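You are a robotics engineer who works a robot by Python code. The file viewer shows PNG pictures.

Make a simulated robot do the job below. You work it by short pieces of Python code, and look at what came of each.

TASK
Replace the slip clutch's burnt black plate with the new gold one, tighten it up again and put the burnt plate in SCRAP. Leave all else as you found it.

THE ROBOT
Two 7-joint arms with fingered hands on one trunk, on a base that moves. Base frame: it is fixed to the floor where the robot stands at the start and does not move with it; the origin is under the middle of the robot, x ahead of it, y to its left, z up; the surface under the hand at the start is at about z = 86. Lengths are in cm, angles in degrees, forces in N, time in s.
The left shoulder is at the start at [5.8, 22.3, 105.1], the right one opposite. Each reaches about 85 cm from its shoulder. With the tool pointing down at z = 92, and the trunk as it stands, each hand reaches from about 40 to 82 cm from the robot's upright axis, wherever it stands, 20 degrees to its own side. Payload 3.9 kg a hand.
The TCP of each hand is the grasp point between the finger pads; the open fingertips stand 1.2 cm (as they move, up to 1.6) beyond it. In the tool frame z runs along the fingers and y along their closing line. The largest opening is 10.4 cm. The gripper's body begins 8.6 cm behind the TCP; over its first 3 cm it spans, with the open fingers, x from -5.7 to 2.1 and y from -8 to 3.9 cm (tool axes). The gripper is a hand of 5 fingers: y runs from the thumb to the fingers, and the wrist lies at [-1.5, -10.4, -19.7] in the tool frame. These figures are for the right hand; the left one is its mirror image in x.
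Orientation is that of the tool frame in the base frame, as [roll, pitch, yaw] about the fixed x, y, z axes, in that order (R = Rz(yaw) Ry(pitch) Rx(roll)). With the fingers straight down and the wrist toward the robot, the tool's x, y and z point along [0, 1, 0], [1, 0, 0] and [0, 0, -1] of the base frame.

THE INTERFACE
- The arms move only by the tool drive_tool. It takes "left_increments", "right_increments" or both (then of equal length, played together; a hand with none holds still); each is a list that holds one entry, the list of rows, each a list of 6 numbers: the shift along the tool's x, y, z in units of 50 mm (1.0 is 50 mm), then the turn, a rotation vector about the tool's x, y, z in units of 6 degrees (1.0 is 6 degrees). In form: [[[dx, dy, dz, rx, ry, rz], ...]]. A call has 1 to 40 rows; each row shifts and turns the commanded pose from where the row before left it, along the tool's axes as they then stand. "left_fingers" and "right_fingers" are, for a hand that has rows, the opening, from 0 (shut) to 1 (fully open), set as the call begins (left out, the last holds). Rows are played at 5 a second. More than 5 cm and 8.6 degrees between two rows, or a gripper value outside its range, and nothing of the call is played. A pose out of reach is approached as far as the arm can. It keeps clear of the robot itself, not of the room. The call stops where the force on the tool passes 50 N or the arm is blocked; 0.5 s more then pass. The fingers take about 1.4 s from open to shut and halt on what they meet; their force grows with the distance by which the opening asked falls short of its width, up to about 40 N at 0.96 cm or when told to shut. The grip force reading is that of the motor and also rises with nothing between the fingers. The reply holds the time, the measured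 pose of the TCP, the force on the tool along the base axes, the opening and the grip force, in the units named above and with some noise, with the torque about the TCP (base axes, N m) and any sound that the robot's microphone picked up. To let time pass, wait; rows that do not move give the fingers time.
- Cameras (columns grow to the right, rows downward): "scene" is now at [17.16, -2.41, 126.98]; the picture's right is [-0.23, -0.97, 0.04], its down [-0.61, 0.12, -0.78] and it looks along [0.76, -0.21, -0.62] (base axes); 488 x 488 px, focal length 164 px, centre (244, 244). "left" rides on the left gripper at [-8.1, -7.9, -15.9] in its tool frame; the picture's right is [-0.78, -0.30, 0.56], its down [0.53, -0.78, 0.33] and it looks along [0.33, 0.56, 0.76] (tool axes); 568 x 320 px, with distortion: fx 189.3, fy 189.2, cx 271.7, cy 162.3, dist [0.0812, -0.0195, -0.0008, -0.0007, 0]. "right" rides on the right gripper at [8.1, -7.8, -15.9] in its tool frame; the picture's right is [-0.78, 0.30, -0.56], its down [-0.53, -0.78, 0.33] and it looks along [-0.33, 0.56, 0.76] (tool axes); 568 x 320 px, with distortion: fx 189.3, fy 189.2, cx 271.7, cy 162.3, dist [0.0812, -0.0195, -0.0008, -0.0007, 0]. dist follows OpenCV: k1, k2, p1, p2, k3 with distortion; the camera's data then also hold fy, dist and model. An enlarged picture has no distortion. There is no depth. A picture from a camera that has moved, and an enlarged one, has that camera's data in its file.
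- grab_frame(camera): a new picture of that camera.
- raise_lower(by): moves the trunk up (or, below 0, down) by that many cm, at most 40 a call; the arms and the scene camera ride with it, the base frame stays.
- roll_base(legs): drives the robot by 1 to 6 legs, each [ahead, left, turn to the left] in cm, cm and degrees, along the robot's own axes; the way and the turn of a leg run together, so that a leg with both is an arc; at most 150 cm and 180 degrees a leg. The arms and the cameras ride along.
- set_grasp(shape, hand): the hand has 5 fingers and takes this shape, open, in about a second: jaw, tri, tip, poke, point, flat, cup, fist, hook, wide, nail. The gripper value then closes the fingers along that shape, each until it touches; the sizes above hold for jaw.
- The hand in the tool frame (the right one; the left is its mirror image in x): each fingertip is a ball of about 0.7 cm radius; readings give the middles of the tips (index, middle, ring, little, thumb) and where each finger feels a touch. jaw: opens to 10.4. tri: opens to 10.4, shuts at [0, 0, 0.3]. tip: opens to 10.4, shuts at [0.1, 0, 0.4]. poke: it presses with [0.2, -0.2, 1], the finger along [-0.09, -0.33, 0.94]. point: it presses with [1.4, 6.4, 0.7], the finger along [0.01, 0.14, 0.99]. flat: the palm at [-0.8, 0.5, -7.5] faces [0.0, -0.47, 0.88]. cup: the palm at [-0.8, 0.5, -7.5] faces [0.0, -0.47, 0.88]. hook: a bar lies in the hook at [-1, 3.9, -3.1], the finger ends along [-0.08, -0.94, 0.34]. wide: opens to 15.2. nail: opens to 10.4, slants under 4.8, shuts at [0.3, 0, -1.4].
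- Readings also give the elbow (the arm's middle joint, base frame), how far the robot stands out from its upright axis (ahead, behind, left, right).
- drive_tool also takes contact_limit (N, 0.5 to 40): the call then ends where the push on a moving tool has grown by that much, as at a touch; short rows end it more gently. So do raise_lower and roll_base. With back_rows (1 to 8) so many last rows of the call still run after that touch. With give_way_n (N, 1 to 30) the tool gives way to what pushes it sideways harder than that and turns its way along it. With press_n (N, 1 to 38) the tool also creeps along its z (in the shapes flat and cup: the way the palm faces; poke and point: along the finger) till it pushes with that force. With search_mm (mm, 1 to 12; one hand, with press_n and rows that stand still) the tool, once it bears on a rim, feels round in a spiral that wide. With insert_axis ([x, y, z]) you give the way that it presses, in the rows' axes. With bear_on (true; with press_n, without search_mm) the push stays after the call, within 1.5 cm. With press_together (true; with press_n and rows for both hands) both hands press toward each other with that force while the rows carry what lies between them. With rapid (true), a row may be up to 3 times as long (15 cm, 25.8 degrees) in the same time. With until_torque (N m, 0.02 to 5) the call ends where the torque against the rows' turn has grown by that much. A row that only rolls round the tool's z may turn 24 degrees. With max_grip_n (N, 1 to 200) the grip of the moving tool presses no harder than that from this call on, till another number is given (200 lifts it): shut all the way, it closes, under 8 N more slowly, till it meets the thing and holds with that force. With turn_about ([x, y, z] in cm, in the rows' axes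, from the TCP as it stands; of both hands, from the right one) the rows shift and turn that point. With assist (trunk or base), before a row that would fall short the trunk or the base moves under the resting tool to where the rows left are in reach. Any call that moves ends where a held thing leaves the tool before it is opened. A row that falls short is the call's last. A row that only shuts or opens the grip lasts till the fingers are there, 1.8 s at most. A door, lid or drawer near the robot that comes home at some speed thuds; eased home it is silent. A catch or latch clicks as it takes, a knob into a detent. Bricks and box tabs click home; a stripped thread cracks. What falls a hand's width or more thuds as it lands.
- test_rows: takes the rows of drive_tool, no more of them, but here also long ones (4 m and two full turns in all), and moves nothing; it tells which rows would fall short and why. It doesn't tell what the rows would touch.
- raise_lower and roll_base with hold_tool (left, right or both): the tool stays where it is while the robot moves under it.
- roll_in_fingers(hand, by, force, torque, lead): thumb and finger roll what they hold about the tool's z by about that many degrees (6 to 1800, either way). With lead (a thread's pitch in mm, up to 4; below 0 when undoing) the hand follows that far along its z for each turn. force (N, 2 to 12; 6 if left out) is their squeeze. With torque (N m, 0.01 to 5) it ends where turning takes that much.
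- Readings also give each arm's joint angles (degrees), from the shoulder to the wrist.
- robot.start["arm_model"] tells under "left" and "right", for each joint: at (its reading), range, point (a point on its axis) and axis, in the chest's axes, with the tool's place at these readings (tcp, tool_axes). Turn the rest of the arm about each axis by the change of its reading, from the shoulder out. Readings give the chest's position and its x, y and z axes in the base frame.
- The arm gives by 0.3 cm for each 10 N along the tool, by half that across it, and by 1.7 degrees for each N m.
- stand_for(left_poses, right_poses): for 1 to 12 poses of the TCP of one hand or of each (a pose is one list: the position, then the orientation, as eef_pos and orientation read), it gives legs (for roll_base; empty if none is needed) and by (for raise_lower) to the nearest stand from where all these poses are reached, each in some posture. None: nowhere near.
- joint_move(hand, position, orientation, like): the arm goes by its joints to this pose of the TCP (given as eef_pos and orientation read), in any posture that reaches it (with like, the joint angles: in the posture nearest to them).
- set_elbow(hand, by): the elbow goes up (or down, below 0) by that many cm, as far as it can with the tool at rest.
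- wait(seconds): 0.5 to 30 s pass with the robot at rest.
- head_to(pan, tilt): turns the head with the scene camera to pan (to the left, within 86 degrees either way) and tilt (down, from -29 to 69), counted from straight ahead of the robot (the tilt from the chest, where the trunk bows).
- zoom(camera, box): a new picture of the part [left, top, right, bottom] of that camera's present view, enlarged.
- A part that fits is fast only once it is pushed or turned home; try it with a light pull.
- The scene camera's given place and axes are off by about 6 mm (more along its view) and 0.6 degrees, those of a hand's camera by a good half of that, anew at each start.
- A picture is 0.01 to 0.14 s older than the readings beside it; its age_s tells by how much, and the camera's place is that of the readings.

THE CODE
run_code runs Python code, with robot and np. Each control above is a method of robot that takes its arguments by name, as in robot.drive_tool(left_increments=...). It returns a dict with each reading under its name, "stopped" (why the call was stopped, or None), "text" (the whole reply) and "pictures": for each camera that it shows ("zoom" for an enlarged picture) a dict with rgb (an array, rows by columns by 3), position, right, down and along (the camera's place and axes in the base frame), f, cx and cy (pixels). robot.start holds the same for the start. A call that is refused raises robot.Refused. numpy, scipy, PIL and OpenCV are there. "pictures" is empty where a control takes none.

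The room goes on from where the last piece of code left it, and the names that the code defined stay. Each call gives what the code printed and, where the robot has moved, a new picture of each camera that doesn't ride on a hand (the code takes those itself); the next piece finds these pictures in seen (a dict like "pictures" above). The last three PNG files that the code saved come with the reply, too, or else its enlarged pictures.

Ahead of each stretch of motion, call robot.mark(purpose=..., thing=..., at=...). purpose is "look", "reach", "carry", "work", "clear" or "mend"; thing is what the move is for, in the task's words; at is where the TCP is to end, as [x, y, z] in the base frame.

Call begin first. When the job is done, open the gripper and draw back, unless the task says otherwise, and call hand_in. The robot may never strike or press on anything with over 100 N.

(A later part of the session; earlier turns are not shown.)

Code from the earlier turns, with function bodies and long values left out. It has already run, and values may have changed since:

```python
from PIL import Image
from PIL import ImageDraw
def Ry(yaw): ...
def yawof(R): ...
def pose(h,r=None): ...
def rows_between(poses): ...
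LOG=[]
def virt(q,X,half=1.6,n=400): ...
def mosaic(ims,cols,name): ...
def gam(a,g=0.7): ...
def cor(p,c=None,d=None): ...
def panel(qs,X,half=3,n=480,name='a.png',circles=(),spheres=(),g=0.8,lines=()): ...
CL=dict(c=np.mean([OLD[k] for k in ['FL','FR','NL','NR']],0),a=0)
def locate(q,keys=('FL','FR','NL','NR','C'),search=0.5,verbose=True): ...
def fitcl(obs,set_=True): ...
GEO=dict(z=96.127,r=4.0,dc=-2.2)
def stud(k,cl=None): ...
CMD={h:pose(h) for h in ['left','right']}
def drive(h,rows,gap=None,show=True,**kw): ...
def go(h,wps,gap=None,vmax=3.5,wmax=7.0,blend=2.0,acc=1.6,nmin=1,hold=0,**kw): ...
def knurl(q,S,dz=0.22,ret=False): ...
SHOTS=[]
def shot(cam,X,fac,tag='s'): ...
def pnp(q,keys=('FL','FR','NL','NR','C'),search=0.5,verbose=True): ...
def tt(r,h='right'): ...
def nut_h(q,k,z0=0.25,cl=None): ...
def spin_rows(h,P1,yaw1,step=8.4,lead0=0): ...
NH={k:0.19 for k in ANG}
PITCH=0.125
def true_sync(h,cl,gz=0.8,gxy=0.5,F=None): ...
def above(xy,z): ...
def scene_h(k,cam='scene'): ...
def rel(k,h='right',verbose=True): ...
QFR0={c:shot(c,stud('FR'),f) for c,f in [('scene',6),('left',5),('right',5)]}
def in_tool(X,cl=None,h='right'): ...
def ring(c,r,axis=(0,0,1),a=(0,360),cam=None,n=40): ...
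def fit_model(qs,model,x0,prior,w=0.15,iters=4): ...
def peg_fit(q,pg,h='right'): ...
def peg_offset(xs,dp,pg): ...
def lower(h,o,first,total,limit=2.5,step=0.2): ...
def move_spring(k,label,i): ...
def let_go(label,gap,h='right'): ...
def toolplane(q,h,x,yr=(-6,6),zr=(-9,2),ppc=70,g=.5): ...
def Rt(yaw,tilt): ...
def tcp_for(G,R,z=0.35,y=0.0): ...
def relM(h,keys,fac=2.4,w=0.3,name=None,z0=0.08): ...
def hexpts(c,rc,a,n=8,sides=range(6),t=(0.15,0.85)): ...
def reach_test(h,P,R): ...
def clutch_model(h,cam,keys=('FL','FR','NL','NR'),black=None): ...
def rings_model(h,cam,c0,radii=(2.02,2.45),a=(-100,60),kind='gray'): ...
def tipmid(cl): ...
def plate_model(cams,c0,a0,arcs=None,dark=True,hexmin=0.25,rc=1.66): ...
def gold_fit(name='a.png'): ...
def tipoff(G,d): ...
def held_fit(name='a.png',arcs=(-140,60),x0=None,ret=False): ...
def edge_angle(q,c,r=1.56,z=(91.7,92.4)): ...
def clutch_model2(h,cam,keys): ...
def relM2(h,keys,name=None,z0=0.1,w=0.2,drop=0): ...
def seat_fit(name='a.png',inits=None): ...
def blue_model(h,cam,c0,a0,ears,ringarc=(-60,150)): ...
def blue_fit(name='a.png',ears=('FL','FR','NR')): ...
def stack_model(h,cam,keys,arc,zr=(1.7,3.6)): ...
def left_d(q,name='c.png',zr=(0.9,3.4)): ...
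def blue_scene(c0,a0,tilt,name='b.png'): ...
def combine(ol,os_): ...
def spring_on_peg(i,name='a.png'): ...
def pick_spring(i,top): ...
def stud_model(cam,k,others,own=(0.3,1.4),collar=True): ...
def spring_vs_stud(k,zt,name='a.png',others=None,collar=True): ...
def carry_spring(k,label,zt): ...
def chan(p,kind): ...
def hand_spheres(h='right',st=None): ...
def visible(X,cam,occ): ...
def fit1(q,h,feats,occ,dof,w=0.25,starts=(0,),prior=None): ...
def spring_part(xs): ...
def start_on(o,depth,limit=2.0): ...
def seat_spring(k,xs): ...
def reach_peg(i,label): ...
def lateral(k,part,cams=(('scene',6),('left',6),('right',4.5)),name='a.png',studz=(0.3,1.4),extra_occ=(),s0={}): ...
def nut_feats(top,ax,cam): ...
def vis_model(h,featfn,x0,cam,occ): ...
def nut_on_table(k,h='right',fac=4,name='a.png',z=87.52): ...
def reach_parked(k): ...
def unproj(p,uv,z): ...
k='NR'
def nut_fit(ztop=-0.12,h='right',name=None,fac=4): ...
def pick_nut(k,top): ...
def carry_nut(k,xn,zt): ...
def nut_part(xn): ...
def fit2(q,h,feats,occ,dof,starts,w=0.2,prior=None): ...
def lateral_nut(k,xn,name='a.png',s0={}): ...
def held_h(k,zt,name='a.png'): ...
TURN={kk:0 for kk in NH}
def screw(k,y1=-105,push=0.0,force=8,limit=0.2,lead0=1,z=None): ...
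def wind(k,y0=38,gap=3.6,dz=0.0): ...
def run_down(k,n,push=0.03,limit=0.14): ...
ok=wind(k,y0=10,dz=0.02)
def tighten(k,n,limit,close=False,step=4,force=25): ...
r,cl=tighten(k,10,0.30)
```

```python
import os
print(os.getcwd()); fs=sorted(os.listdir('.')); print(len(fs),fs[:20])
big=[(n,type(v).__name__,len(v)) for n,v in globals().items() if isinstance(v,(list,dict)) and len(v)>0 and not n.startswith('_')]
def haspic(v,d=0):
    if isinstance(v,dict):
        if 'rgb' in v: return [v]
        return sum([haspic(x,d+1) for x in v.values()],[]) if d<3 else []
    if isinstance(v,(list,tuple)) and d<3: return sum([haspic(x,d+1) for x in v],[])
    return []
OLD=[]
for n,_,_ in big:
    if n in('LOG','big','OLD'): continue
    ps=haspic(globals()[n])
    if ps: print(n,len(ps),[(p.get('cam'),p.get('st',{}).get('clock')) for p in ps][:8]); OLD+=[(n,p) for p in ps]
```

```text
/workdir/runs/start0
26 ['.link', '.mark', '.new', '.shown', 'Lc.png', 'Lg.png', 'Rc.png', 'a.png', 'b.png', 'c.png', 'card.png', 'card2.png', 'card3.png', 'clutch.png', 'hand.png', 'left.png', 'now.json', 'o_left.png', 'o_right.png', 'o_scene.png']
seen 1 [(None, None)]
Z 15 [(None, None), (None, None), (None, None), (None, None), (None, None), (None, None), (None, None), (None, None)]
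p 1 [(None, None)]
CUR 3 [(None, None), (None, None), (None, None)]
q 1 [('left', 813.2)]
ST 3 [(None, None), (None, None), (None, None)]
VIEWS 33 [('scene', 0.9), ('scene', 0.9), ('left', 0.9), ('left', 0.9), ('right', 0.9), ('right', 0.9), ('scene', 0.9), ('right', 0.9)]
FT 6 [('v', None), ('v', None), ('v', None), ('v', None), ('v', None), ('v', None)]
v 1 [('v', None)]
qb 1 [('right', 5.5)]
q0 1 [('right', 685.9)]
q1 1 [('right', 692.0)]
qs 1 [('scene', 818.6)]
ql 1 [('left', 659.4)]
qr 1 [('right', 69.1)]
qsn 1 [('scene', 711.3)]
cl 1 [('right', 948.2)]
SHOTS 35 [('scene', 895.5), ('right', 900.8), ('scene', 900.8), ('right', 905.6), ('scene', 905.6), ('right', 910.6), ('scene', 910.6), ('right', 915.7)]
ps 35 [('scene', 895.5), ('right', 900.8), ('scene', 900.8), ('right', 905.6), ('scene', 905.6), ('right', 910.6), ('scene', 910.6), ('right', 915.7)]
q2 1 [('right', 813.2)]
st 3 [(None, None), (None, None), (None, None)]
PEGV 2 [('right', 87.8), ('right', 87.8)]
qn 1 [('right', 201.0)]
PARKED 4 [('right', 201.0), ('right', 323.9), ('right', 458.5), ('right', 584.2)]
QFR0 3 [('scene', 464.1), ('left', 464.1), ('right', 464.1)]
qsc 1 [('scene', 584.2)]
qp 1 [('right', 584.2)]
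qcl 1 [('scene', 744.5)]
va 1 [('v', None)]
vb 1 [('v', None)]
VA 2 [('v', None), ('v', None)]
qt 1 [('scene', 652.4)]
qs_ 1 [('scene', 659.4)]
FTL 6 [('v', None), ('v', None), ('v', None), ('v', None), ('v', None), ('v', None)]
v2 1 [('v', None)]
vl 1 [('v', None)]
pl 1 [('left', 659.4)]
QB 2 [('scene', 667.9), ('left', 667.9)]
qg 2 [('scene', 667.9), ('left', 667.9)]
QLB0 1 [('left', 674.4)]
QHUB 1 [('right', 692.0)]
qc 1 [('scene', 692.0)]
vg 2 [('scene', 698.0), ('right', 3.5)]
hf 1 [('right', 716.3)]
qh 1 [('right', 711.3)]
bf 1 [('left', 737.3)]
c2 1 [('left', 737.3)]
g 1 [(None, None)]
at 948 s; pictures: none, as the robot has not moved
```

```python
S=stud('FR')
ims=[]
for h in ('scene','left','right'):
    v=virt(QFR0[h],stud('FR')-[0,0,1.5],3.2,500); ims.append(gam(v['rgb'],.8))
NOW={h:shot(h,stud('NR'),f) for h,f in (('scene',6),('left',6),('right',4.2))}
for h in ('scene','left','right'):
    v=virt(NOW[h],stud('NR')-[0,0,1.5],3.2,500); ims.append(gam(v['rgb'],.8))
mosaic(ims,3,'a.png')
for h in QFR0: print(h,'FR at start',nut_h(QFR0[h],'FR',0.2),'NR now',nut_h(NOW[h],'NR',0.15))
for i,l in enumerate(LOG):
    if 455<l['clock']<482: print(i,l['clock'],l['right_eef_pos'],l['right_orientation'],l['right_torque'],l['right_force'],l['right_grasp_force'],l['stopped'])
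```

```text
scene FR at start (0.223, 0.0, 0.94) NR now (0.122, 0.01, 0.68)
left FR at start (0.569, 0.0, 0.41) NR now (0.111, 0.18, 0.21)
right FR at start (0.326, 0.08, 0.98) NR now (0.076, 0.23, 0.65)
106 455.3 [44.47, -44.34, 87.81] [179.8, -0.3, 79.9] [-0.02, 0.0, -0.03] [0.3, 0.1, -0.6] 8.3 None
107 456.9 [44.36, -44.31, 87.34] [179.8, -0.3, 79.9] [-0.02, -0.01, 0.02] [-1.4, 0.0, 1.4] 8.3 stopped in row 6 (right hand): the force on the tool changed by as much as was asked; the commanded pose now lies on the row's line, as far along as the tool got
108 458.5 [44.22, -44.33, 87.32] [179.9, -0.3, 79.9] [0.01, 0.0, 0.0] [-0.2, 0.4, 0.9] 0.1 None
109 462.9 [57.12, -15.55, 98.17] [-179.9, 0.2, 15.2] [0.0, 0.01, 0.03] [-0.9, 0.4, -0.2] 0.2 None
110 464.1 [57.06, -15.82, 96.31] [-179.9, 0.4, 15.1] [0.0, 0.0, 0.0] [-0.1, 0.5, -0.5] 0.2 None
111 466.0 [57.05, -15.85, 96.28] [180.0, 0.3, 15.0] [-0.01, 0.0, 0.0] [0.8, 1.1, 0.1] 17.4 None
112 467.8 [56.68, -16.09, 96.1] [179.9, 0.1, 42.9] [0.0, 0.0, -0.25] [-1.7, -0.6, 0.4] 25.4 None
113 469.1 [56.96, -15.84, 96.08] [179.8, 0.2, 54.6] [-0.06, -0.06, -0.06] [3.5, 4.2, -0.2] 25.0 None
114 470.5 [56.9, -15.93, 96.31] [-179.8, 0.0, 66.9] [-0.04, 0.0, -0.01] [0.2, 0.6, -0.3] 24.7 None
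115 473.1 [57.09, -15.96, 96.24] [-180.0, -0.4, 128.2] [-0.02, 0.0, -0.07] [3.8, 0.5, 1.0] 8.5 None
116 478.1 [56.82, -15.94, 96.15] [-180.0, 0.3, -15.1] [0.0, -0.01, -0.02] [0.3, 0.2, 0.3] 0.0 None
at 948 s; pictures: a.png
```

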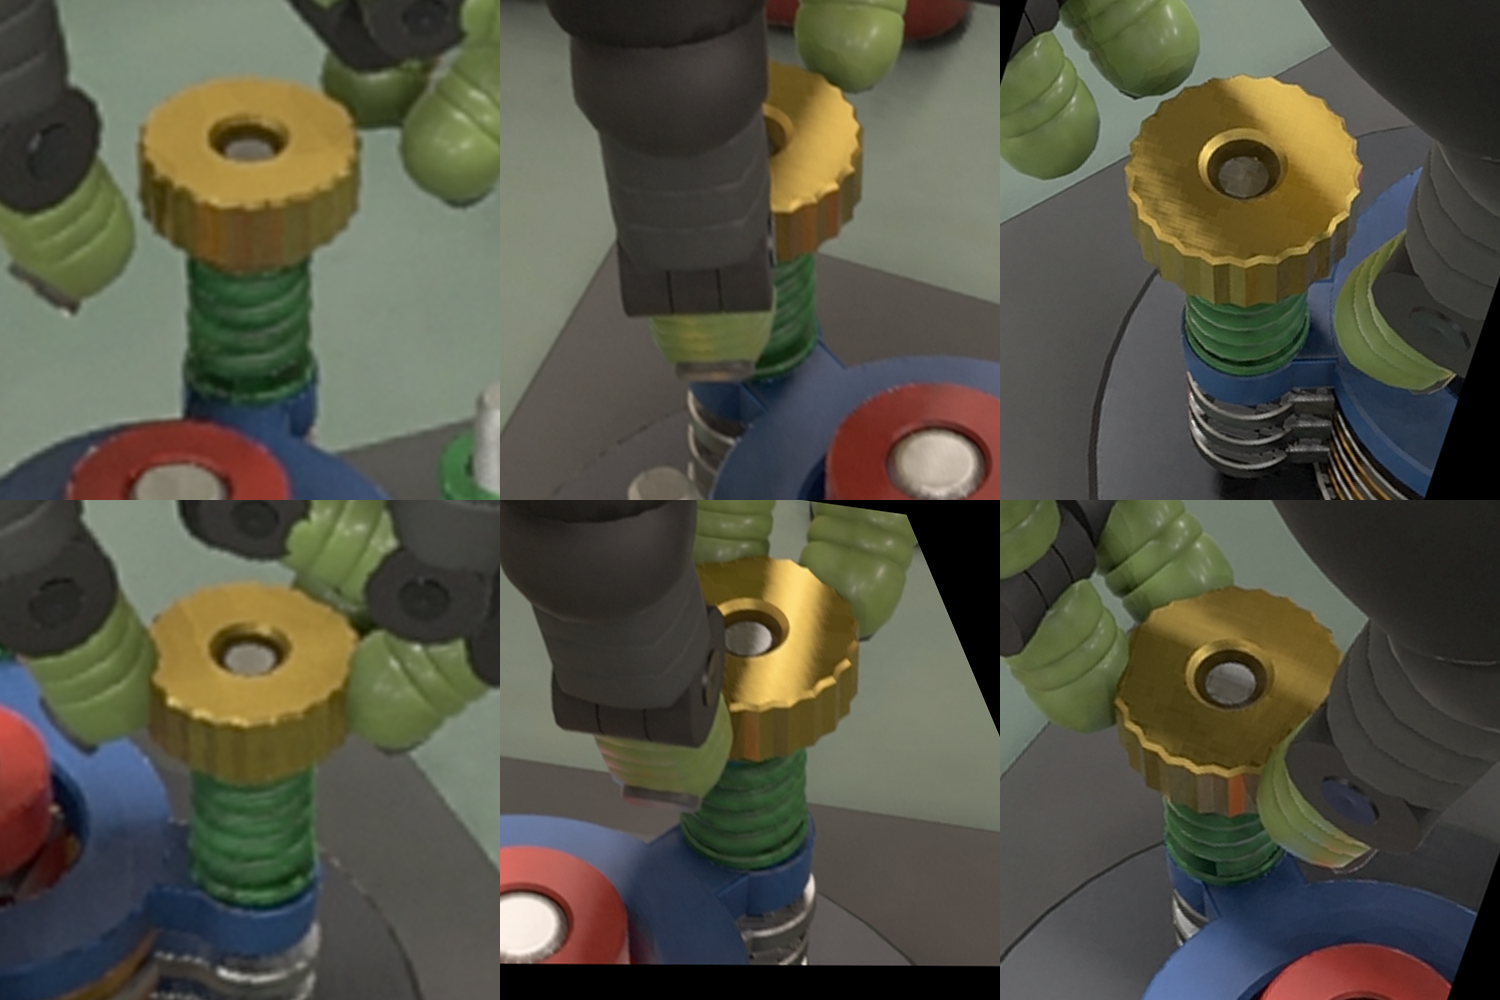

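```python
NH[k]=0.12; true_sync('right',cl,gz=0.5,gxy=0.3,F=r['right_force'])
ok=wind(k,y0=38,dz=0.0)
if ok: r,cl=tighten(k,28,0.28,close=True,step=5)
```

```text
wound: stud in tool [-0.08  0.    0.07] h 0.13 scene (0.625, 0.14, 0.01) F [0.1, -0.2, -0.1]
r 4.7s pos [51.49, -16.97, 96.12] yaw -36.8 e [0.07, 0.13, 0.01] [-0.5, -0.3, 65.2] F [1.8, 2.3, -0.1] T [0.0, 0.0, 0.32] gap 1.69 grip 24.9 STOP: stopped in row 18 (right hand): the torque grew by the amount asked; the commanded pose is now the measured one
    tips [[1.05, 1.41, 0.29], [-0.8, 1.65, 0.4], [-0.42, -1.74, 0.14]] touch [[0.67, 1.22, 0.38], [-0.73, 1.29, 0.5], [-0.31, -1.27, 0.27]]
    seen ['FL', 'FR', 'NL', 'NR', 'nut'] d [0.   0.01 0.01] stud in tool [-0.14  0.04 -0.  ] h 0.14 res 1.1
    knurl (9.0, 0.67, 169) scene (0.2375, 1.23, 0.14)
at 959 s; pictures: scene, 1354_zoom.png, 1356_zoom.png, 1358_zoom.png
```

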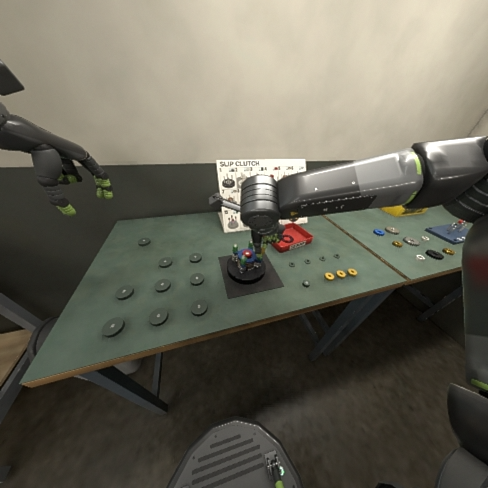

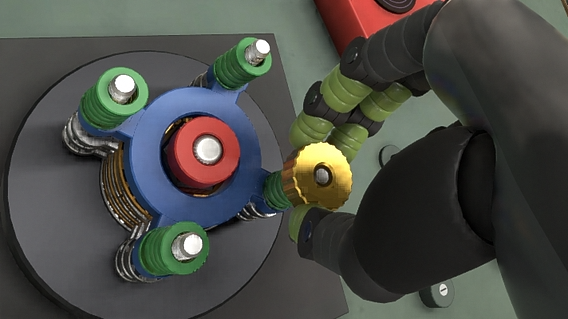

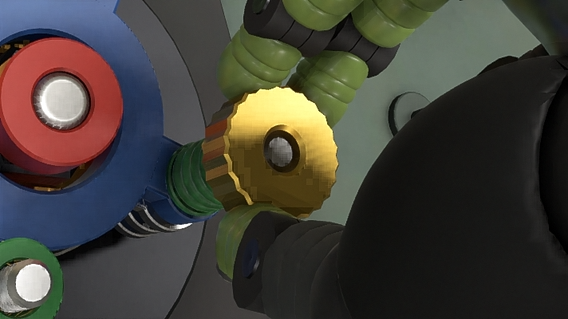

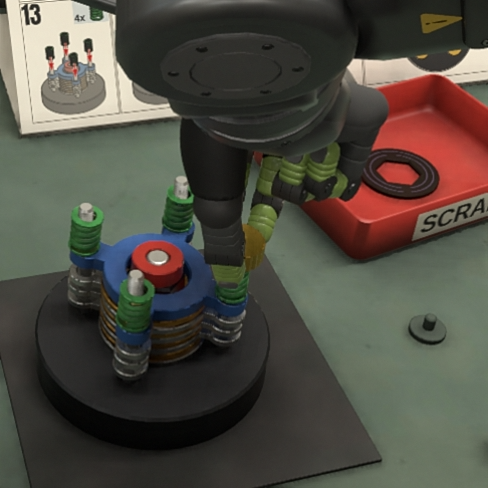

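```python
r,cl=tighten(k,7,0.13,step=3)
c2=pnp(shot('right',CL['c'],2.6),keys=('FL','FR','NL','C'))
```

```text
r 2.3s pos [51.72, -17.72, 96.22] yaw -58.6 e [0.23, -0.75, 0.1] [-0.4, -0.4, -0.8] F [7.5, -10.6, 2.1] T [-0.04, -0.06, 0.08] gap 0.16 grip 25.2 
    tips [[1.23, 0.91, 0.58], [-0.38, 0.76, 0.42], [1.44, 0.42, -0.37]] touch [[-0.59, 0.4, 0.42]]
    seen ['FL', 'FR', 'NL'] d [-0.37 -0.06  0.06] stud in tool [-0.27 -0.81  0.04] h None res 19.3
    knurl (0.0, 0.0, 0) scene (0.2875, 0.66, 0.02)
pnp right ['FL', 'FR', 'NL'] d [-0.35 -0.05  0.06] a 10.83 res 0.2
at 962 s; pictures: scene, 1364_zoom.png, 1366_zoom.png, 1368_zoom.png
```

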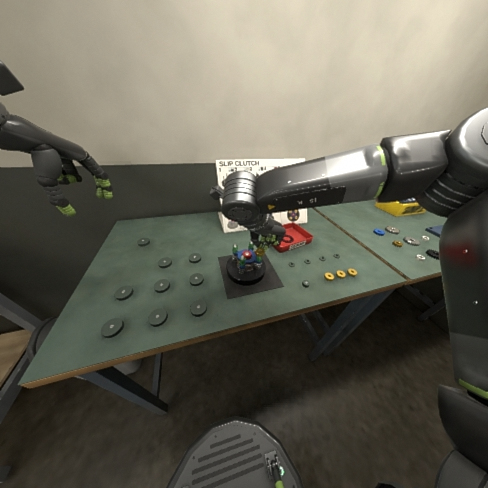

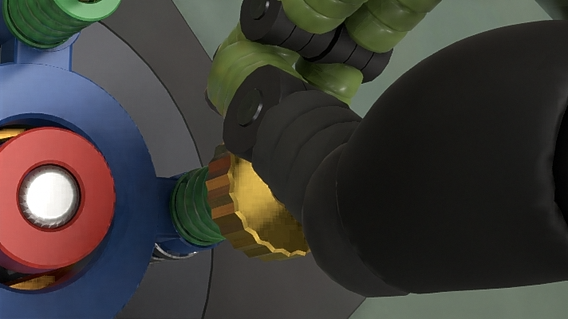

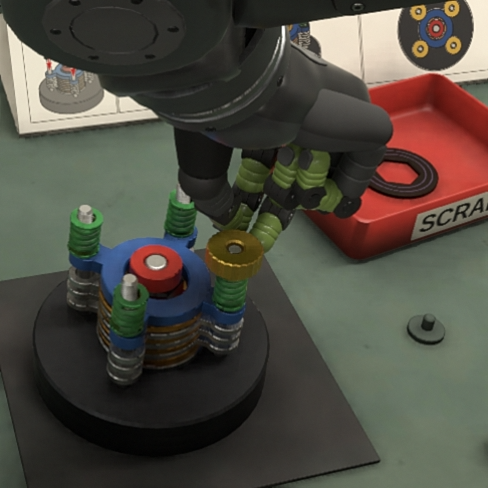

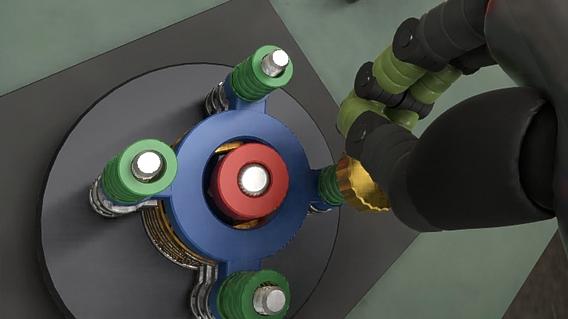

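```python
for i,l in enumerate(LOG):
    if l['right_grasp_force']>14 and l['clock']<520: print(i,l['clock'],l['right_shape'],l['right_eef_pos'],round(l['right_orientation'][2]-90,1),'T',l['right_torque'][2],l['right_force'],l['right_grasp_force'],[l['right_fingertips'][j] for j in (0,1,4)],(l['stopped'] or '')[:40])
print(LOG[-1]['text'])
oS=locate(shot('scene',CL['c'],6),('FL','FR','NL','C'),verbose=True); print(oS)
print(in_tool(stud('NR',c2)))
panel({h:shot(h,stud(k),f) for h,f in (('scene',6),('left',6),('right',4.2))},stud(k),half=3.6,n=500)
```

```text
11 67.5 tip [51.52, -17.29, 96.32] -27.2 T -0.15 [-0.5, -0.3, 0.8] 24.8 [[0.07, 1.75, 0.45], [-0.78, -0.18, -5.81], [0.33, -1.8, 0.31]] 
12 69.1 tip [51.73, -16.73, 96.3] -18.2 T -0.14 [4.7, 7.5, 0.5] 25.2 [[-0.03, 1.59, 0.46], [-0.83, -0.19, -5.9], [-0.01, -1.81, 0.21]] 
17 77.9 tri [51.47, -17.33, 96.22] -50.2 T -0.06 [-1.1, 0.1, 1.0] 24.5 [[0.91, 1.54, 0.32], [-0.88, 1.64, 0.37], [0.16, -1.92, 0.33]] 
18 79.1 tri [51.49, -17.31, 96.26] -41.4 T -0.09 [0.5, 2.1, -0.3] 25.4 [[0.91, 1.54, 0.32], [-0.88, 1.56, 0.33], [0.26, -1.88, 0.26]] 
19 80.2 tri [51.47, -17.34, 96.25] -32.4 T -0.14 [-1.3, -0.5, 0.0] 24.8 [[0.78, 1.59, 0.43], [-0.88, 1.56, 0.33], [0.2, -1.9, 0.24]] 
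20 81.7 tri [51.46, -17.36, 96.33] -12.8 T -0.42 [-2.2, -1.0, -0.8] 24.9 [[0.82, 1.67, 0.39], [-0.98, 1.31, 0.32], [0.46, -1.8, 0.21]] 
21 82.9 tri [51.52, -16.86, 96.38] -3.9 T -0.01 [-1.9, 4.4, -0.3] 25.5 [[1.01, 1.31, 0.3], [-0.83, 1.69, 0.4], [-1.23, -1.58, 0.08]] 
50 207.6 tri [55.82, -10.34, 96.23] -75.2 T -0.01 [1.5, 0.8, 0.9] 22.8 [[0.94, 1.58, 0.39], [-0.92, 1.74, 0.41], [-0.04, -1.81, 0.34]] 
51 209.6 tri [55.48, -10.39, 96.08] -47.5 T -0.27 [-2.4, 0.1, 0.0] 25.5 [[0.9, 1.71, 0.34], [-0.97, 1.42, 0.33], [0.58, -1.83, 0.32]] 
52 210.7 tri [55.7, -9.97, 96.07] -35.2 T 0.02 [4.3, 4.0, 0.6] 24.8 [[0.88, 1.37, 0.24], [-0.8, 1.82, 0.38], [-1.17, -1.52, 0.1]] 
79 331.2 tri [50.13, -11.71, 96.23] -75.0 T 0.01 [2.2, 0.0, 0.0] 25.5 [[0.98, 1.39, 0.42], [-0.92, 1.48, 0.42], [0.11, -1.6, 0.26]] 
80 333.0 tri [49.99, -11.81, 96.22] -47.5 T -0.31 [0.8, -3.6, -0.1] 25.5 [[0.91, 1.57, 0.37], [-1.02, 1.31, 0.31], [0.41, -1.67, 0.23]] 
81 334.1 tri [50.13, -11.78, 96.26] -35.8 T -0.35 [0.1, -2.1, 0.6] 24.7 [[0.91, 1.48, 0.35], [-0.85, 1.34, 0.32], [0.18, -1.57, 0.15]] 
82 335.6 tri [50.19, -11.6, 96.23] -23.0 T -0.01 [4.5, 0.0, 0.5] 25.3 [[0.91, 1.48, 0.35], [-0.8, 1.57, 0.34], [-0.43, -1.63, 0.16]] 
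111 466.0 tri [57.05, -15.85, 96.28] -75.0 T 0.0 [0.8, 1.1, 0.1] 17.4 [[0.94, 1.52, 0.39], [-0.78, 1.58, 0.44], [0.1, -1.93, 0.31]] 
112 467.8 tri [56.68, -16.09, 96.1] -47.1 T -0.25 [-1.7, -0.6, 0.4] 25.4 [[0.84, 1.69, 0.36], [-0.96, 1.26, 0.29], [0.59, -1.8, 0.26]] 
113 469.1 tri [56.96, -15.84, 96.08] -35.4 T -0.06 [3.5, 4.2, -0.2] 25.0 [[0.9, 1.46, 0.32], [-0.98, 1.63, 0.4], [-0.31, -1.66, 0.29]] 
114 470.5 tri [56.9, -15.93, 96.31] -23.1 T -0.01 [0.2, 0.6, -0.3] 24.7 [[1.13, 1.43, 0.41], [-0.82, 1.54, 0.35], [-0.14, -1.83, 0.21]] 
clock: 961.7
left_eef_pos: [54.03, 19.89, 112.78]
left_orientation: [-179.8, -0.2, 69.8]
left_force: [0.4, -0.1, -0.6]
left_torque: [-0.01, 0.02, -0.02]
left_finger_gap: 6.88
left_grasp_force: 0.0
left_shape: tri
left_fingertips: [[-0.9, 4.0, 0.41], [0.86, 4.03, 0.38], [2.51, -0.71, -5.48], [3.53, -0.74, -6.11], [-0.03, -4.09, 0.34]]
left_joint angles: [124.2, 44.9, -74.3, 89.6, -88.9, 90.0, -152.7]
left_elbow: [27.81, 44.08, 115.96]
right_eef_pos: [51.72, -17.72, 96.22]
right_orientation: [179.0, -0.4, 31.4]
right_force: [7.5, -10.6, 2.1]
right_torque: [-0.04, -0.06, 0.08]
right_finger_gap: 0.16
right_grasp_force: 25.2
right_shape: tri
right_fingertips: [[1.23, 0.91, 0.58], [-0.38, 0.76, 0.42], [-2.57, -0.47, -6.61], [-3.66, -0.57, -7.04], [1.44, 0.42, -0.37]]
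right_touch: [-, [-0.59, 0.4, 0.42], -, -, -]
right_joint angles: [139.8, 24.4, -122.2, 103.5, -88.1, 93.1, -54.0]
right_elbow: [29.56, -34.53, 124.34]
right joints allow a turn about the tool's z of: [250.0, -100.0]
trunk travel left (down, up): [-17.7, 21.4]
robot x, y, heading: [-0.24, 0.15, 0.0]
stands out: [61.3, 42.2, 51.4, 41.8]
chest position: [2.16, -0.18, 105.97]
chest axes: [[0.9861, 0.0, -0.1662], [0.0003, 1.0, 0.0014], [0.1662, -0.0014, 0.9861]]
head pan, tilt: [-13.7, 28.9]
scene {'FL': [55.42, -10.35], 'NL': [49.86, -11.4], 'C': [53.15, -13.65]}
{'FL': array([ 55.425, -10.346,  96.11 ]), 'NL': array([ 49.863, -11.403,  96.11 ]), 'C': array([ 53.154, -13.655,  93.904])}
[-0.346 -0.998  0.03 ]
at 962 s; pictures: a.png
```

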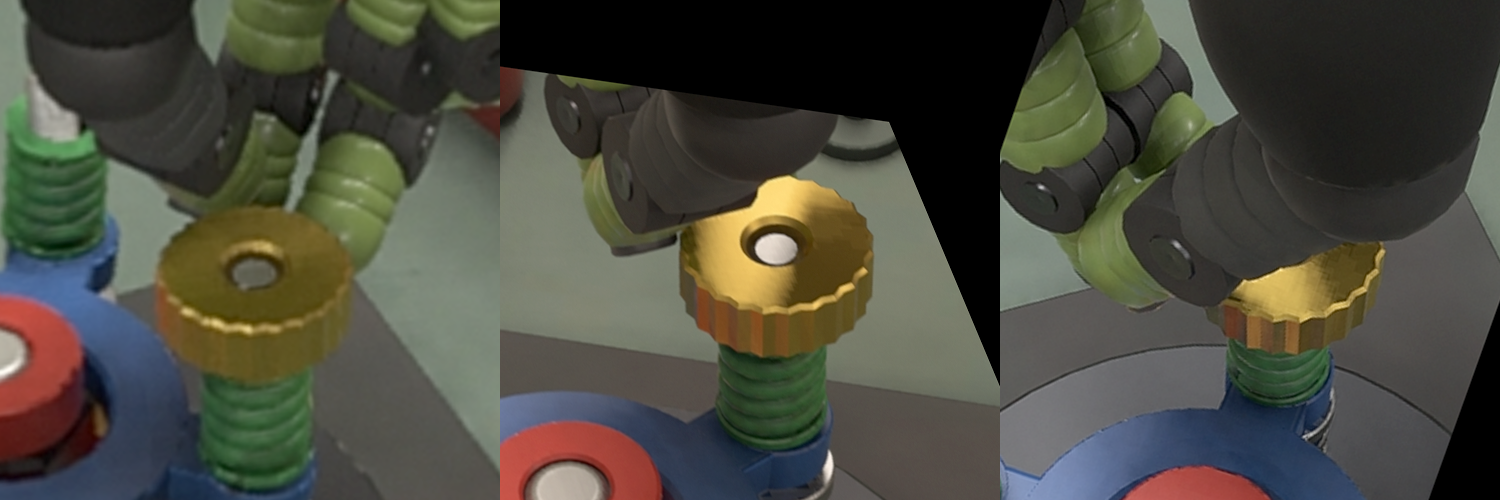

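```python
qn_=shot('scene',CL['c']-[0,0,2],6)
qo=QFR0['scene']; print(qo['f'],qn_['f'])
cnew=dict(c=np.array([53.16,-13.68,96.11]),a=10.8)
ims=[]
for kk in ('FL','NL','FR','NR'):
    ims.append(gam(virt(qo,stud(kk)-[0,0,3.2],4,380)['rgb'],.8))
for kk in ('FL','NL','FR','NR'):
    ims.append(gam(virt(qn_,stud(kk,cnew)-[0,0,3.2],4,380)['rgb'],.8))
mosaic(ims,4,'a.png')
```

```text
975.0 975.0
at 962 s; pictures: a.png
```

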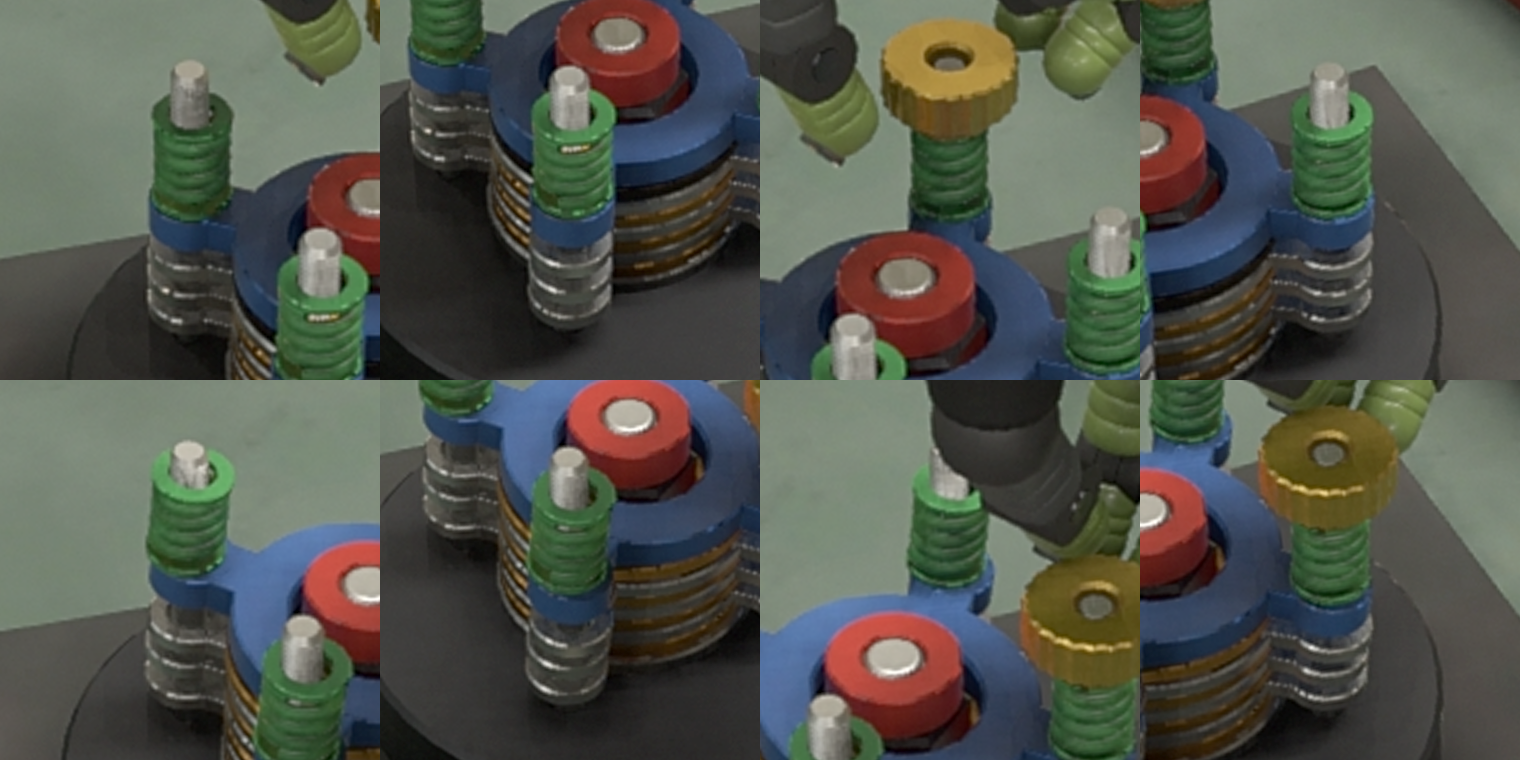

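```python
sc=[q for q in SHOTS if q['cam']=='scene']; print([q['st']['clock'] for q in sc])
KEEP=list(SHOTS)
seen_t=set(); sel=[]
for q in sc:
    t=q['st']['clock']
    if t not in seen_t: seen_t.add(t); sel.append(q)
ims=[]
for q in [qo]+sel[-11:]:
    t=q['st']['clock']; I=Image.fromarray(gam(virt(q,stud('FL',cnew if t>960 else None)-[0,0,2],3,250)['rgb'],.8)); ImageDraw.Draw(I).text((5,5),str(t)); ims.append(I)
mosaic(ims,6,'a.png')
```

```text
[931.5, 936.3, 936.3, 940.8, 943.6, 945.8, 948.2, 948.2, 948.2, 954.7, 959.4, 961.7, 961.7, 961.7, 961.7]
at 962 s; pictures: a.png
```

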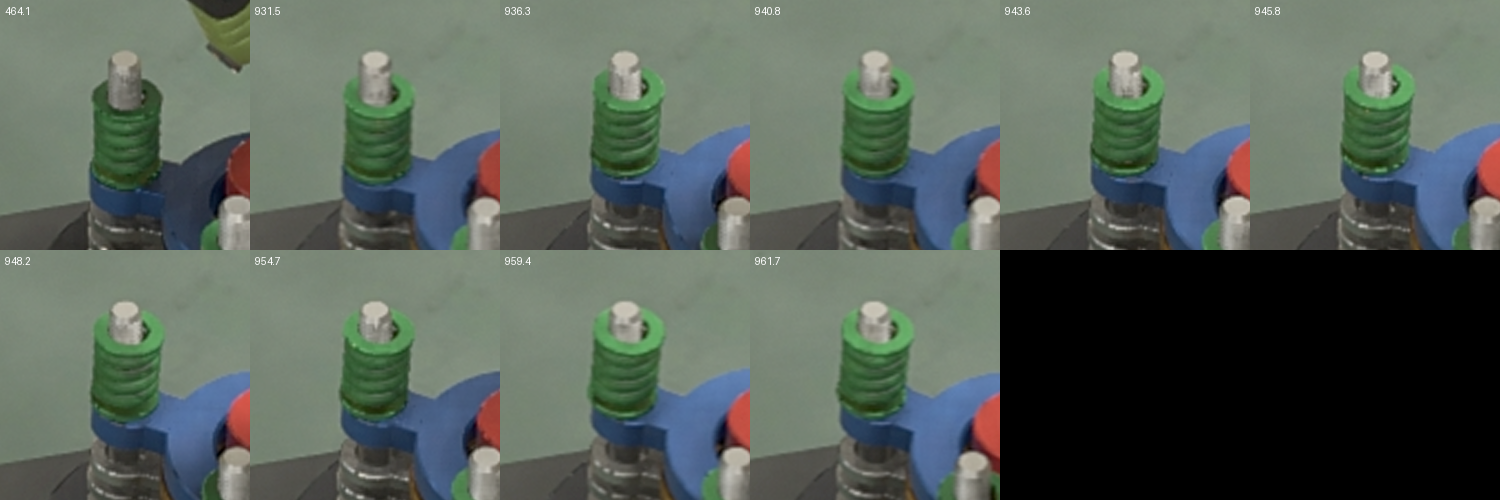

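```python
CLOLD=dict(CL); fitcl([oS])
k='NR'; S=stud(k); print(S)
robot.mark(purpose='mend',thing='near right nut',at=[S[0],S[1],96.1])
C,Rc=CMD['right']
r=drive('right',rows_between([(C,Rc),(C+[.22,-.38,.15],Rc),(C+[.32,-.52,.8],Rc),(C+[.25,-.45,1.6],Rc),(C+[.1,-.3,2.0],Rc)]),max_grip_n=8); tt(r)
r=go('right',[(above(S,98.3),Ry(-85)),(above(S,97.7),Ry(-103))],gap=3.7,vmax=1.2,wmax=7,blend=.5,acc=.7); tt(r)
oS=locate(shot('scene',CL['c'],6),('FL','FR','NL','C'),verbose=True); fitcl([oS],False)
NH[k]=0.10; c2=pnp(shot('right',CL['c'],2.6),keys=('FL','FR','NL','C','NR')); cl=rel(k)
panel({h:shot(h,stud(k),f) for h,f in (('scene',6),('left',6),('right',4.2))},stud(k),half=3.6,n=500)
```

```text
clutch [ 53.164 -13.658  96.11 ] 10.67 maxres 0.009
[ 50.904 -16.967  96.11 ]
r 1.4s pos [51.77, -17.58, 97.65] yaw -58.2 e [0.18, -0.31, -0.47] [-0.1, -0.1, -0.4] F [-0.2, -1.3, -0.4] T [0.03, 0.0, 0.01] gap 0.0 grip 9.1 STOP: stopped in row 4 (right hand): the held thing left the tool; the commanded pose is now the measured one
    tips [[0.99, 0.69, 0.5], [-0.91, 0.0, 0.07], [0.33, -0.15, 0.06]] touch []
r 2.2s pos [50.77, -16.75, 97.8] yaw -103.2 e [-0.13, 0.22, 0.1] [0.0, -0.0, -0.2] F [0.6, 0.7, -0.3] T [0.02, 0.01, 0.03] gap 3.76 grip 0.0 
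    tips [[0.9, 2.49, 0.34], [-0.89, 2.47, 0.35], [-0.04, -2.74, 0.31]] touch []
scene {'FL': [55.42, -10.34], 'C': [53.13, -13.67]}
clutch [ 53.141 -13.656  96.11 ] 10.55 maxres 0.01
pnp right ['FL', 'FR', 'C', 'NR'] d [0.04 0.05 0.09] a 10.82 res 0.7
    seen ['FL', 'FR', 'NR', 'C', 'nut'] d [0.04 0.05 0.08] stud in tool [0.21 0.12 1.61] h 0.12 res 1.1
at 965 s; pictures: scene, a.png
```

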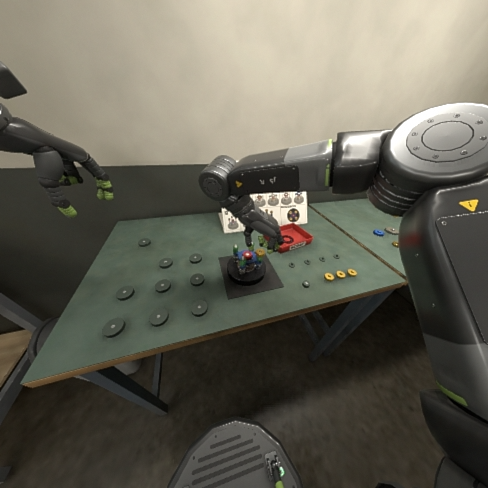

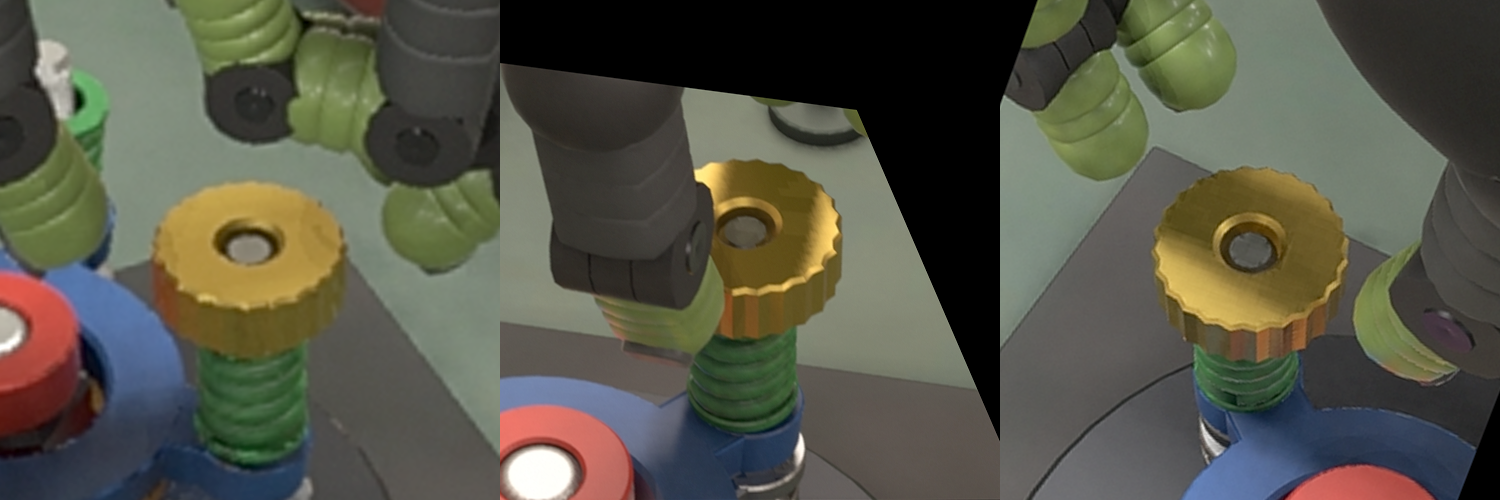

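```python
CL.update(c=np.array([53.15,-13.66,96.11]),a=10.75)
def spring_h(kk,q=None,cam='scene',draw=False):
    S=stud(kk); q=q or shot(cam,S-[0,0,2],6); c=cor(q)['position']; up=np.array([0,0,1.]); v=(S-c)*[1,1,0]; v/=np.linalg.norm(v); l=np.array([v[1],-v[0],0]); best=None
    def model(x):
        t=S+[0,0,-1.29+x[0]]+l*x[1]; return [(cam,)+ring(t-2.15*up,.83,up,(-70,70),c,40)+('spr',-1),(cam,)+ring(t,.83,up,(125,150),c,10)+('spr',-1),(cam,)+ring(t,.83,up,(210,235),c,10)+('spr',-1),(cam,)+ring(t,.83,up,(80,110),c,8)+('spr',-1),(cam,)+ring(t,.83,up,(-110,-80),c,8)+('spr',-1)]
    for z in (0,.2,.45):
        x,qq=fit_model({cam:q},model,[z,0],lambda x:x/[1,.1],w=0.2,iters=5)
        if best is None or qq>best[1]: best=(x,qq)
    return round(float(best[0][0]),2),round(float(best[1]),2)
print('FL spring lift now',spring_h('FL'))
S=stud(k); cl=rel(k); true_sync('right',cl,gz=.6,gxy=.6)
zg=GEO['z']+NH[k]-0.28
r=go('right',[(above(S,97.0),Ry(-105)),(above(S,zg),Ry(-105))],vmax=.9,acc=.6,blend=.5)
cl=rel(k); true_sync('right',cl,gz=.6,gxy=.5)
R=CMD['right'][1]
r=drive('right',rows_between([CMD['right'],(above(S,zg),R)])+[[0.]*6]*2+[[0,0,0,0,0,-4/6]]*5,gap=0,max_grip_n=22,until_torque=0.6); tt(r)
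cl=rel(k); print('FL spring lift',spring_h('FL'))
```

```text
FL spring lift now (0.77, 0.62)
    seen ['FL', 'FR', 'NR', 'C', 'nut'] d [0.05 0.05 0.08] stud in tool [0.21 0.13 1.61] h 0.12 res 0.8
r 1.0s pos [50.96, -17.0, 95.96] yaw -105.2 e [0.07, -0.03, 0.03] [-0.3, 0.1, -0.2] F [-0.5, 0.1, 0.2] T [0.02, -0.02, 0.01] gap 3.76 grip 0.1 
    seen ['FR', 'NR', 'C', 'nut'] d [ 0.16 -0.09  0.05] stud in tool [ 0.11  0.04 -0.2 ] h 0.11 res 0.6
r 2.9s pos [50.84, -17.1, 96.0] yaw -85.2 e [-0.05, -0.13, 0.07] [-0.2, 0.2, -0.2] F [-1.2, -2.8, -0.1] T [-0.02, 0.0, -0.08] gap 1.63 grip 21.7 
    tips [[0.94, 1.64, 0.52], [-0.82, 1.48, 0.34], [0.05, -1.94, 0.3]] touch [[0.68, 1.18, 0.5], [-0.6, 1.16, 0.32], [0.01, -1.38, 0.27]]
    seen ['FL', 'FR', 'NR', 'C', 'nut'] d [ 0.01 -0.08  0.05] stud in tool [ 0.07 -0.04 -0.16] h 0.13 res 2.2
FL spring lift (0.78, 0.59)
at 969 s; pictures: scene, 1401_zoom.png, 1404_zoom.png, 1406_zoom.png
```

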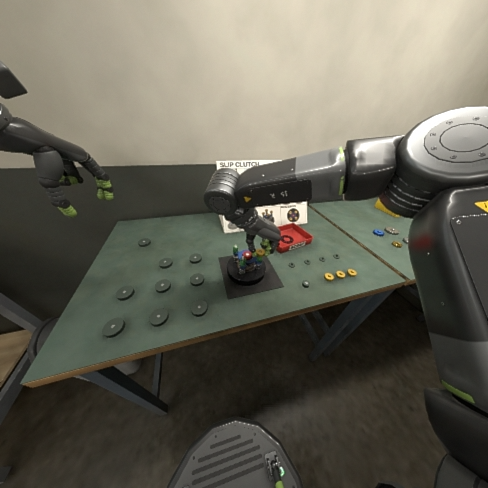

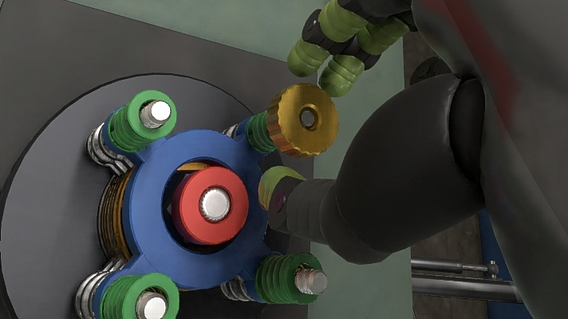

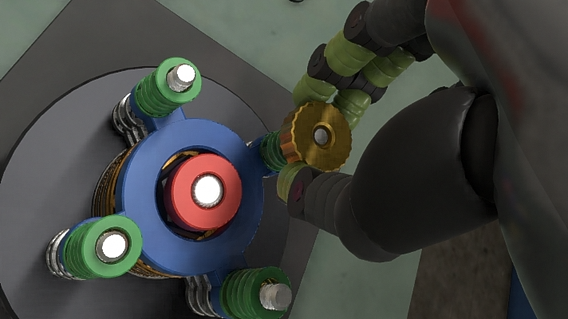

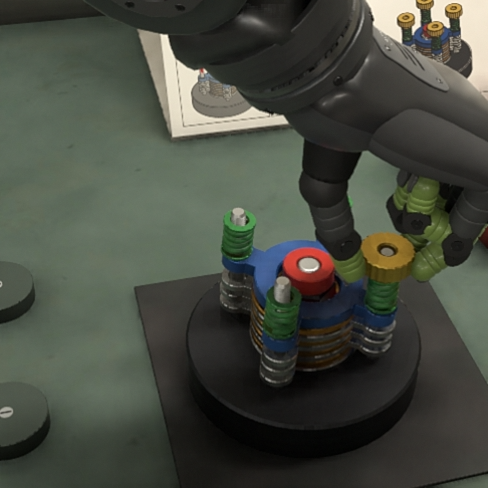

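```python
print('knurl',knurl(shot('right',stud(k),5),stud(k,cl),dz=0.11))
r=drive('right',[[0,0,0,0,0,-4/6]]*5,until_torque=0.5); tt(r)
cl=rel(k); print('knurl',knurl(shot('right',stud(k),5),stud(k,cl),dz=0.11)); print('FL spring lift',spring_h('FL'), [spring_h('FL',q) for q in KEEP if q['cam']=='scene'][:0])
```

```text
knurl (10.8, 0.78, 109)
r 1.3s pos [50.85, -17.12, 96.01] yaw -65.4 e [-0.04, -0.15, 0.08] [-0.5, 0.1, -0.4] F [0.8, -1.0, -0.4] T [0.0, -0.05, -0.12] gap 1.63 grip 21.7 
    tips [[0.78, 1.56, 0.48], [-0.94, 1.49, 0.43], [0.05, -1.94, 0.3]] touch [[0.69, 1.15, 0.48], [-0.63, 1.17, 0.45], [-0.03, -1.36, 0.25]]
    seen ['FL', 'FR', 'NL', 'NR', 'C', 'nut'] d [ 0.01 -0.06  0.06] stud in tool [ 0.08 -0.05 -0.16] h 0.14 res 1.3
knurl (0.2, 0.76, 146)
FL spring lift (0.81, 0.7) []
at 971 s; pictures: scene, 1412_zoom.png, 1414_zoom.png, 1416_zoom.png
```

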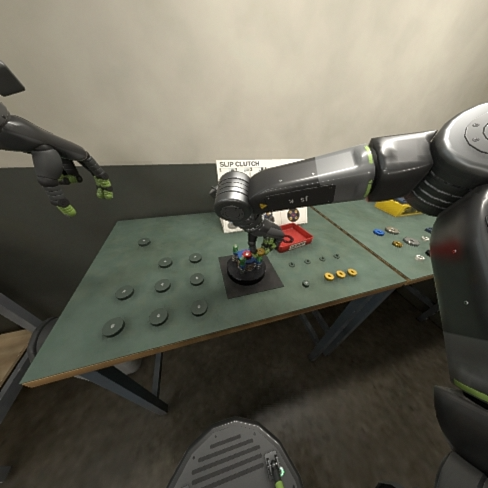

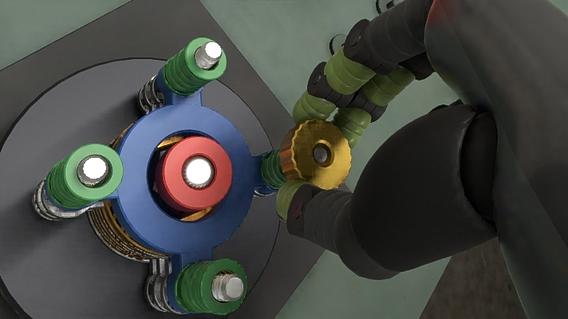

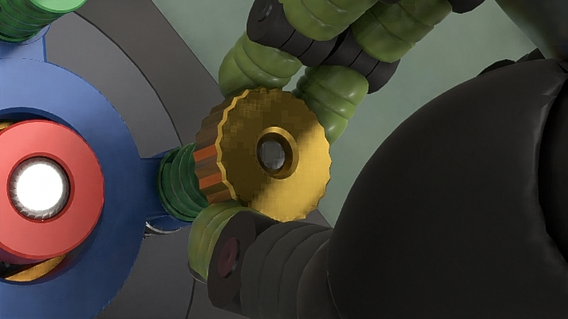

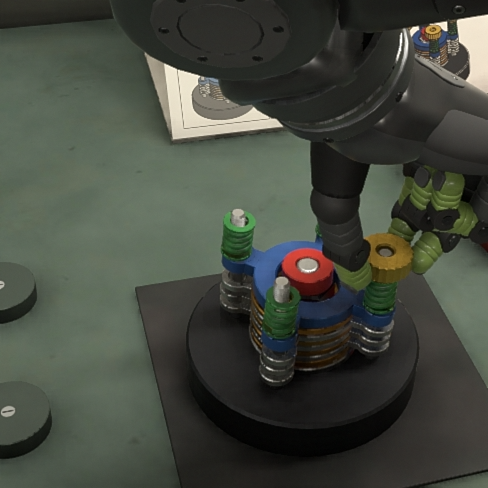

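```python
TURN[k]=0
def unscrew(k,y1=38,force=10,limit=0.3,lead0=1):
    y0=yawof(CMD['right'][1]); rise=PITCH*(y1-y0)/360; z=CMD['right'][0][2]
    r=drive('right',spin_rows('right',above(stud(k),z+rise),y1,lead0=lead0),gap=0,max_grip_n=force,until_torque=limit)
    dy=yawof(pose('right')[1])-y0; TURN[k]-=dy; NH[k]+=PITCH*dy/360
    cl=rel(k); print('    turned %.0f expected h %.2f'%(TURN[k],NH[k]),'scene',scene_h(k),'FL lift',spring_h('FL'))
    true_sync('right',cl,gz=0.7,gxy=0.3,F=r['right_force']); return r,cl
NH[k]=0.125
r,cl=unscrew(k); tt(r)
def grip_z(k): return GEO['z']+NH[k]-0.2
if not r['stopped'] and wind(k,y0=-105):
    r,cl=unscrew(k,force=8); tt(r)
q=shot('scene',CL['c']-[0,0,2],6); panel({'s':q,'l':shot('left',CL['c']-[0,0,2],4)},CL['c']-[0,0,3],half=7,n=700)
```

```text
r 3.5s pos [50.93, -16.99, 96.03] yaw 37.9 e [0.04, -0.02, 0.06] [-0.0, -0.3, -0.1] F [3.3, 0.7, 0.3] T [0.04, -0.02, -0.03] gap 1.79 grip 10.1 
    seen ['FL', 'NL', 'NR', 'nut'] d [ 0.02 -0.01  0.03] stud in tool [ 0.02 -0.   -0.11] h 0.16 res 0.2
    turned -103 expected h 0.16 scene (0.7875, 0.19, 0.02) FL lift (0.59, 0.66)
    tips [[0.88, 1.57, 0.52], [-0.9, 1.55, 0.45], [-0.01, -1.87, 0.29]] touch [[0.72, 1.29, 0.53], [-0.66, 1.25, 0.46], [-0.08, -1.43, 0.29]]
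  wound: stud in tool [ 0.09 -0.03  0.03] h 0.16 scene (0.3125, 1.16, 0.16) F [-0.8, 0.6, -0.9]
r 5.1s pos [50.91, -17.08, 96.21] yaw 37.9 e [0.02, -0.11, 0.09] [-0.0, -0.1, -0.1] F [3.0, -1.9, -0.4] T [-0.01, -0.02, -0.02] gap 2.01 grip 8.4 
    seen ['FL', 'NL', 'NR', 'C', 'nut'] d [-0.01 -0.04  0.07] stud in tool [0.07 0.02 0.03] h 0.21 res 1.4
    turned -246 expected h 0.21 scene (0.6875, 0.23, 0.0) FL lift (0.22, 0.87)
    tips [[0.84, 1.89, 0.47], [-0.92, 1.71, 0.46], [-0.17, -1.85, 0.21]] touch [[0.69, 1.34, 0.4], [-0.65, 1.23, 0.4], [-0.04, -1.35, 0.3]]
at 984 s; pictures: scene, a.png
```

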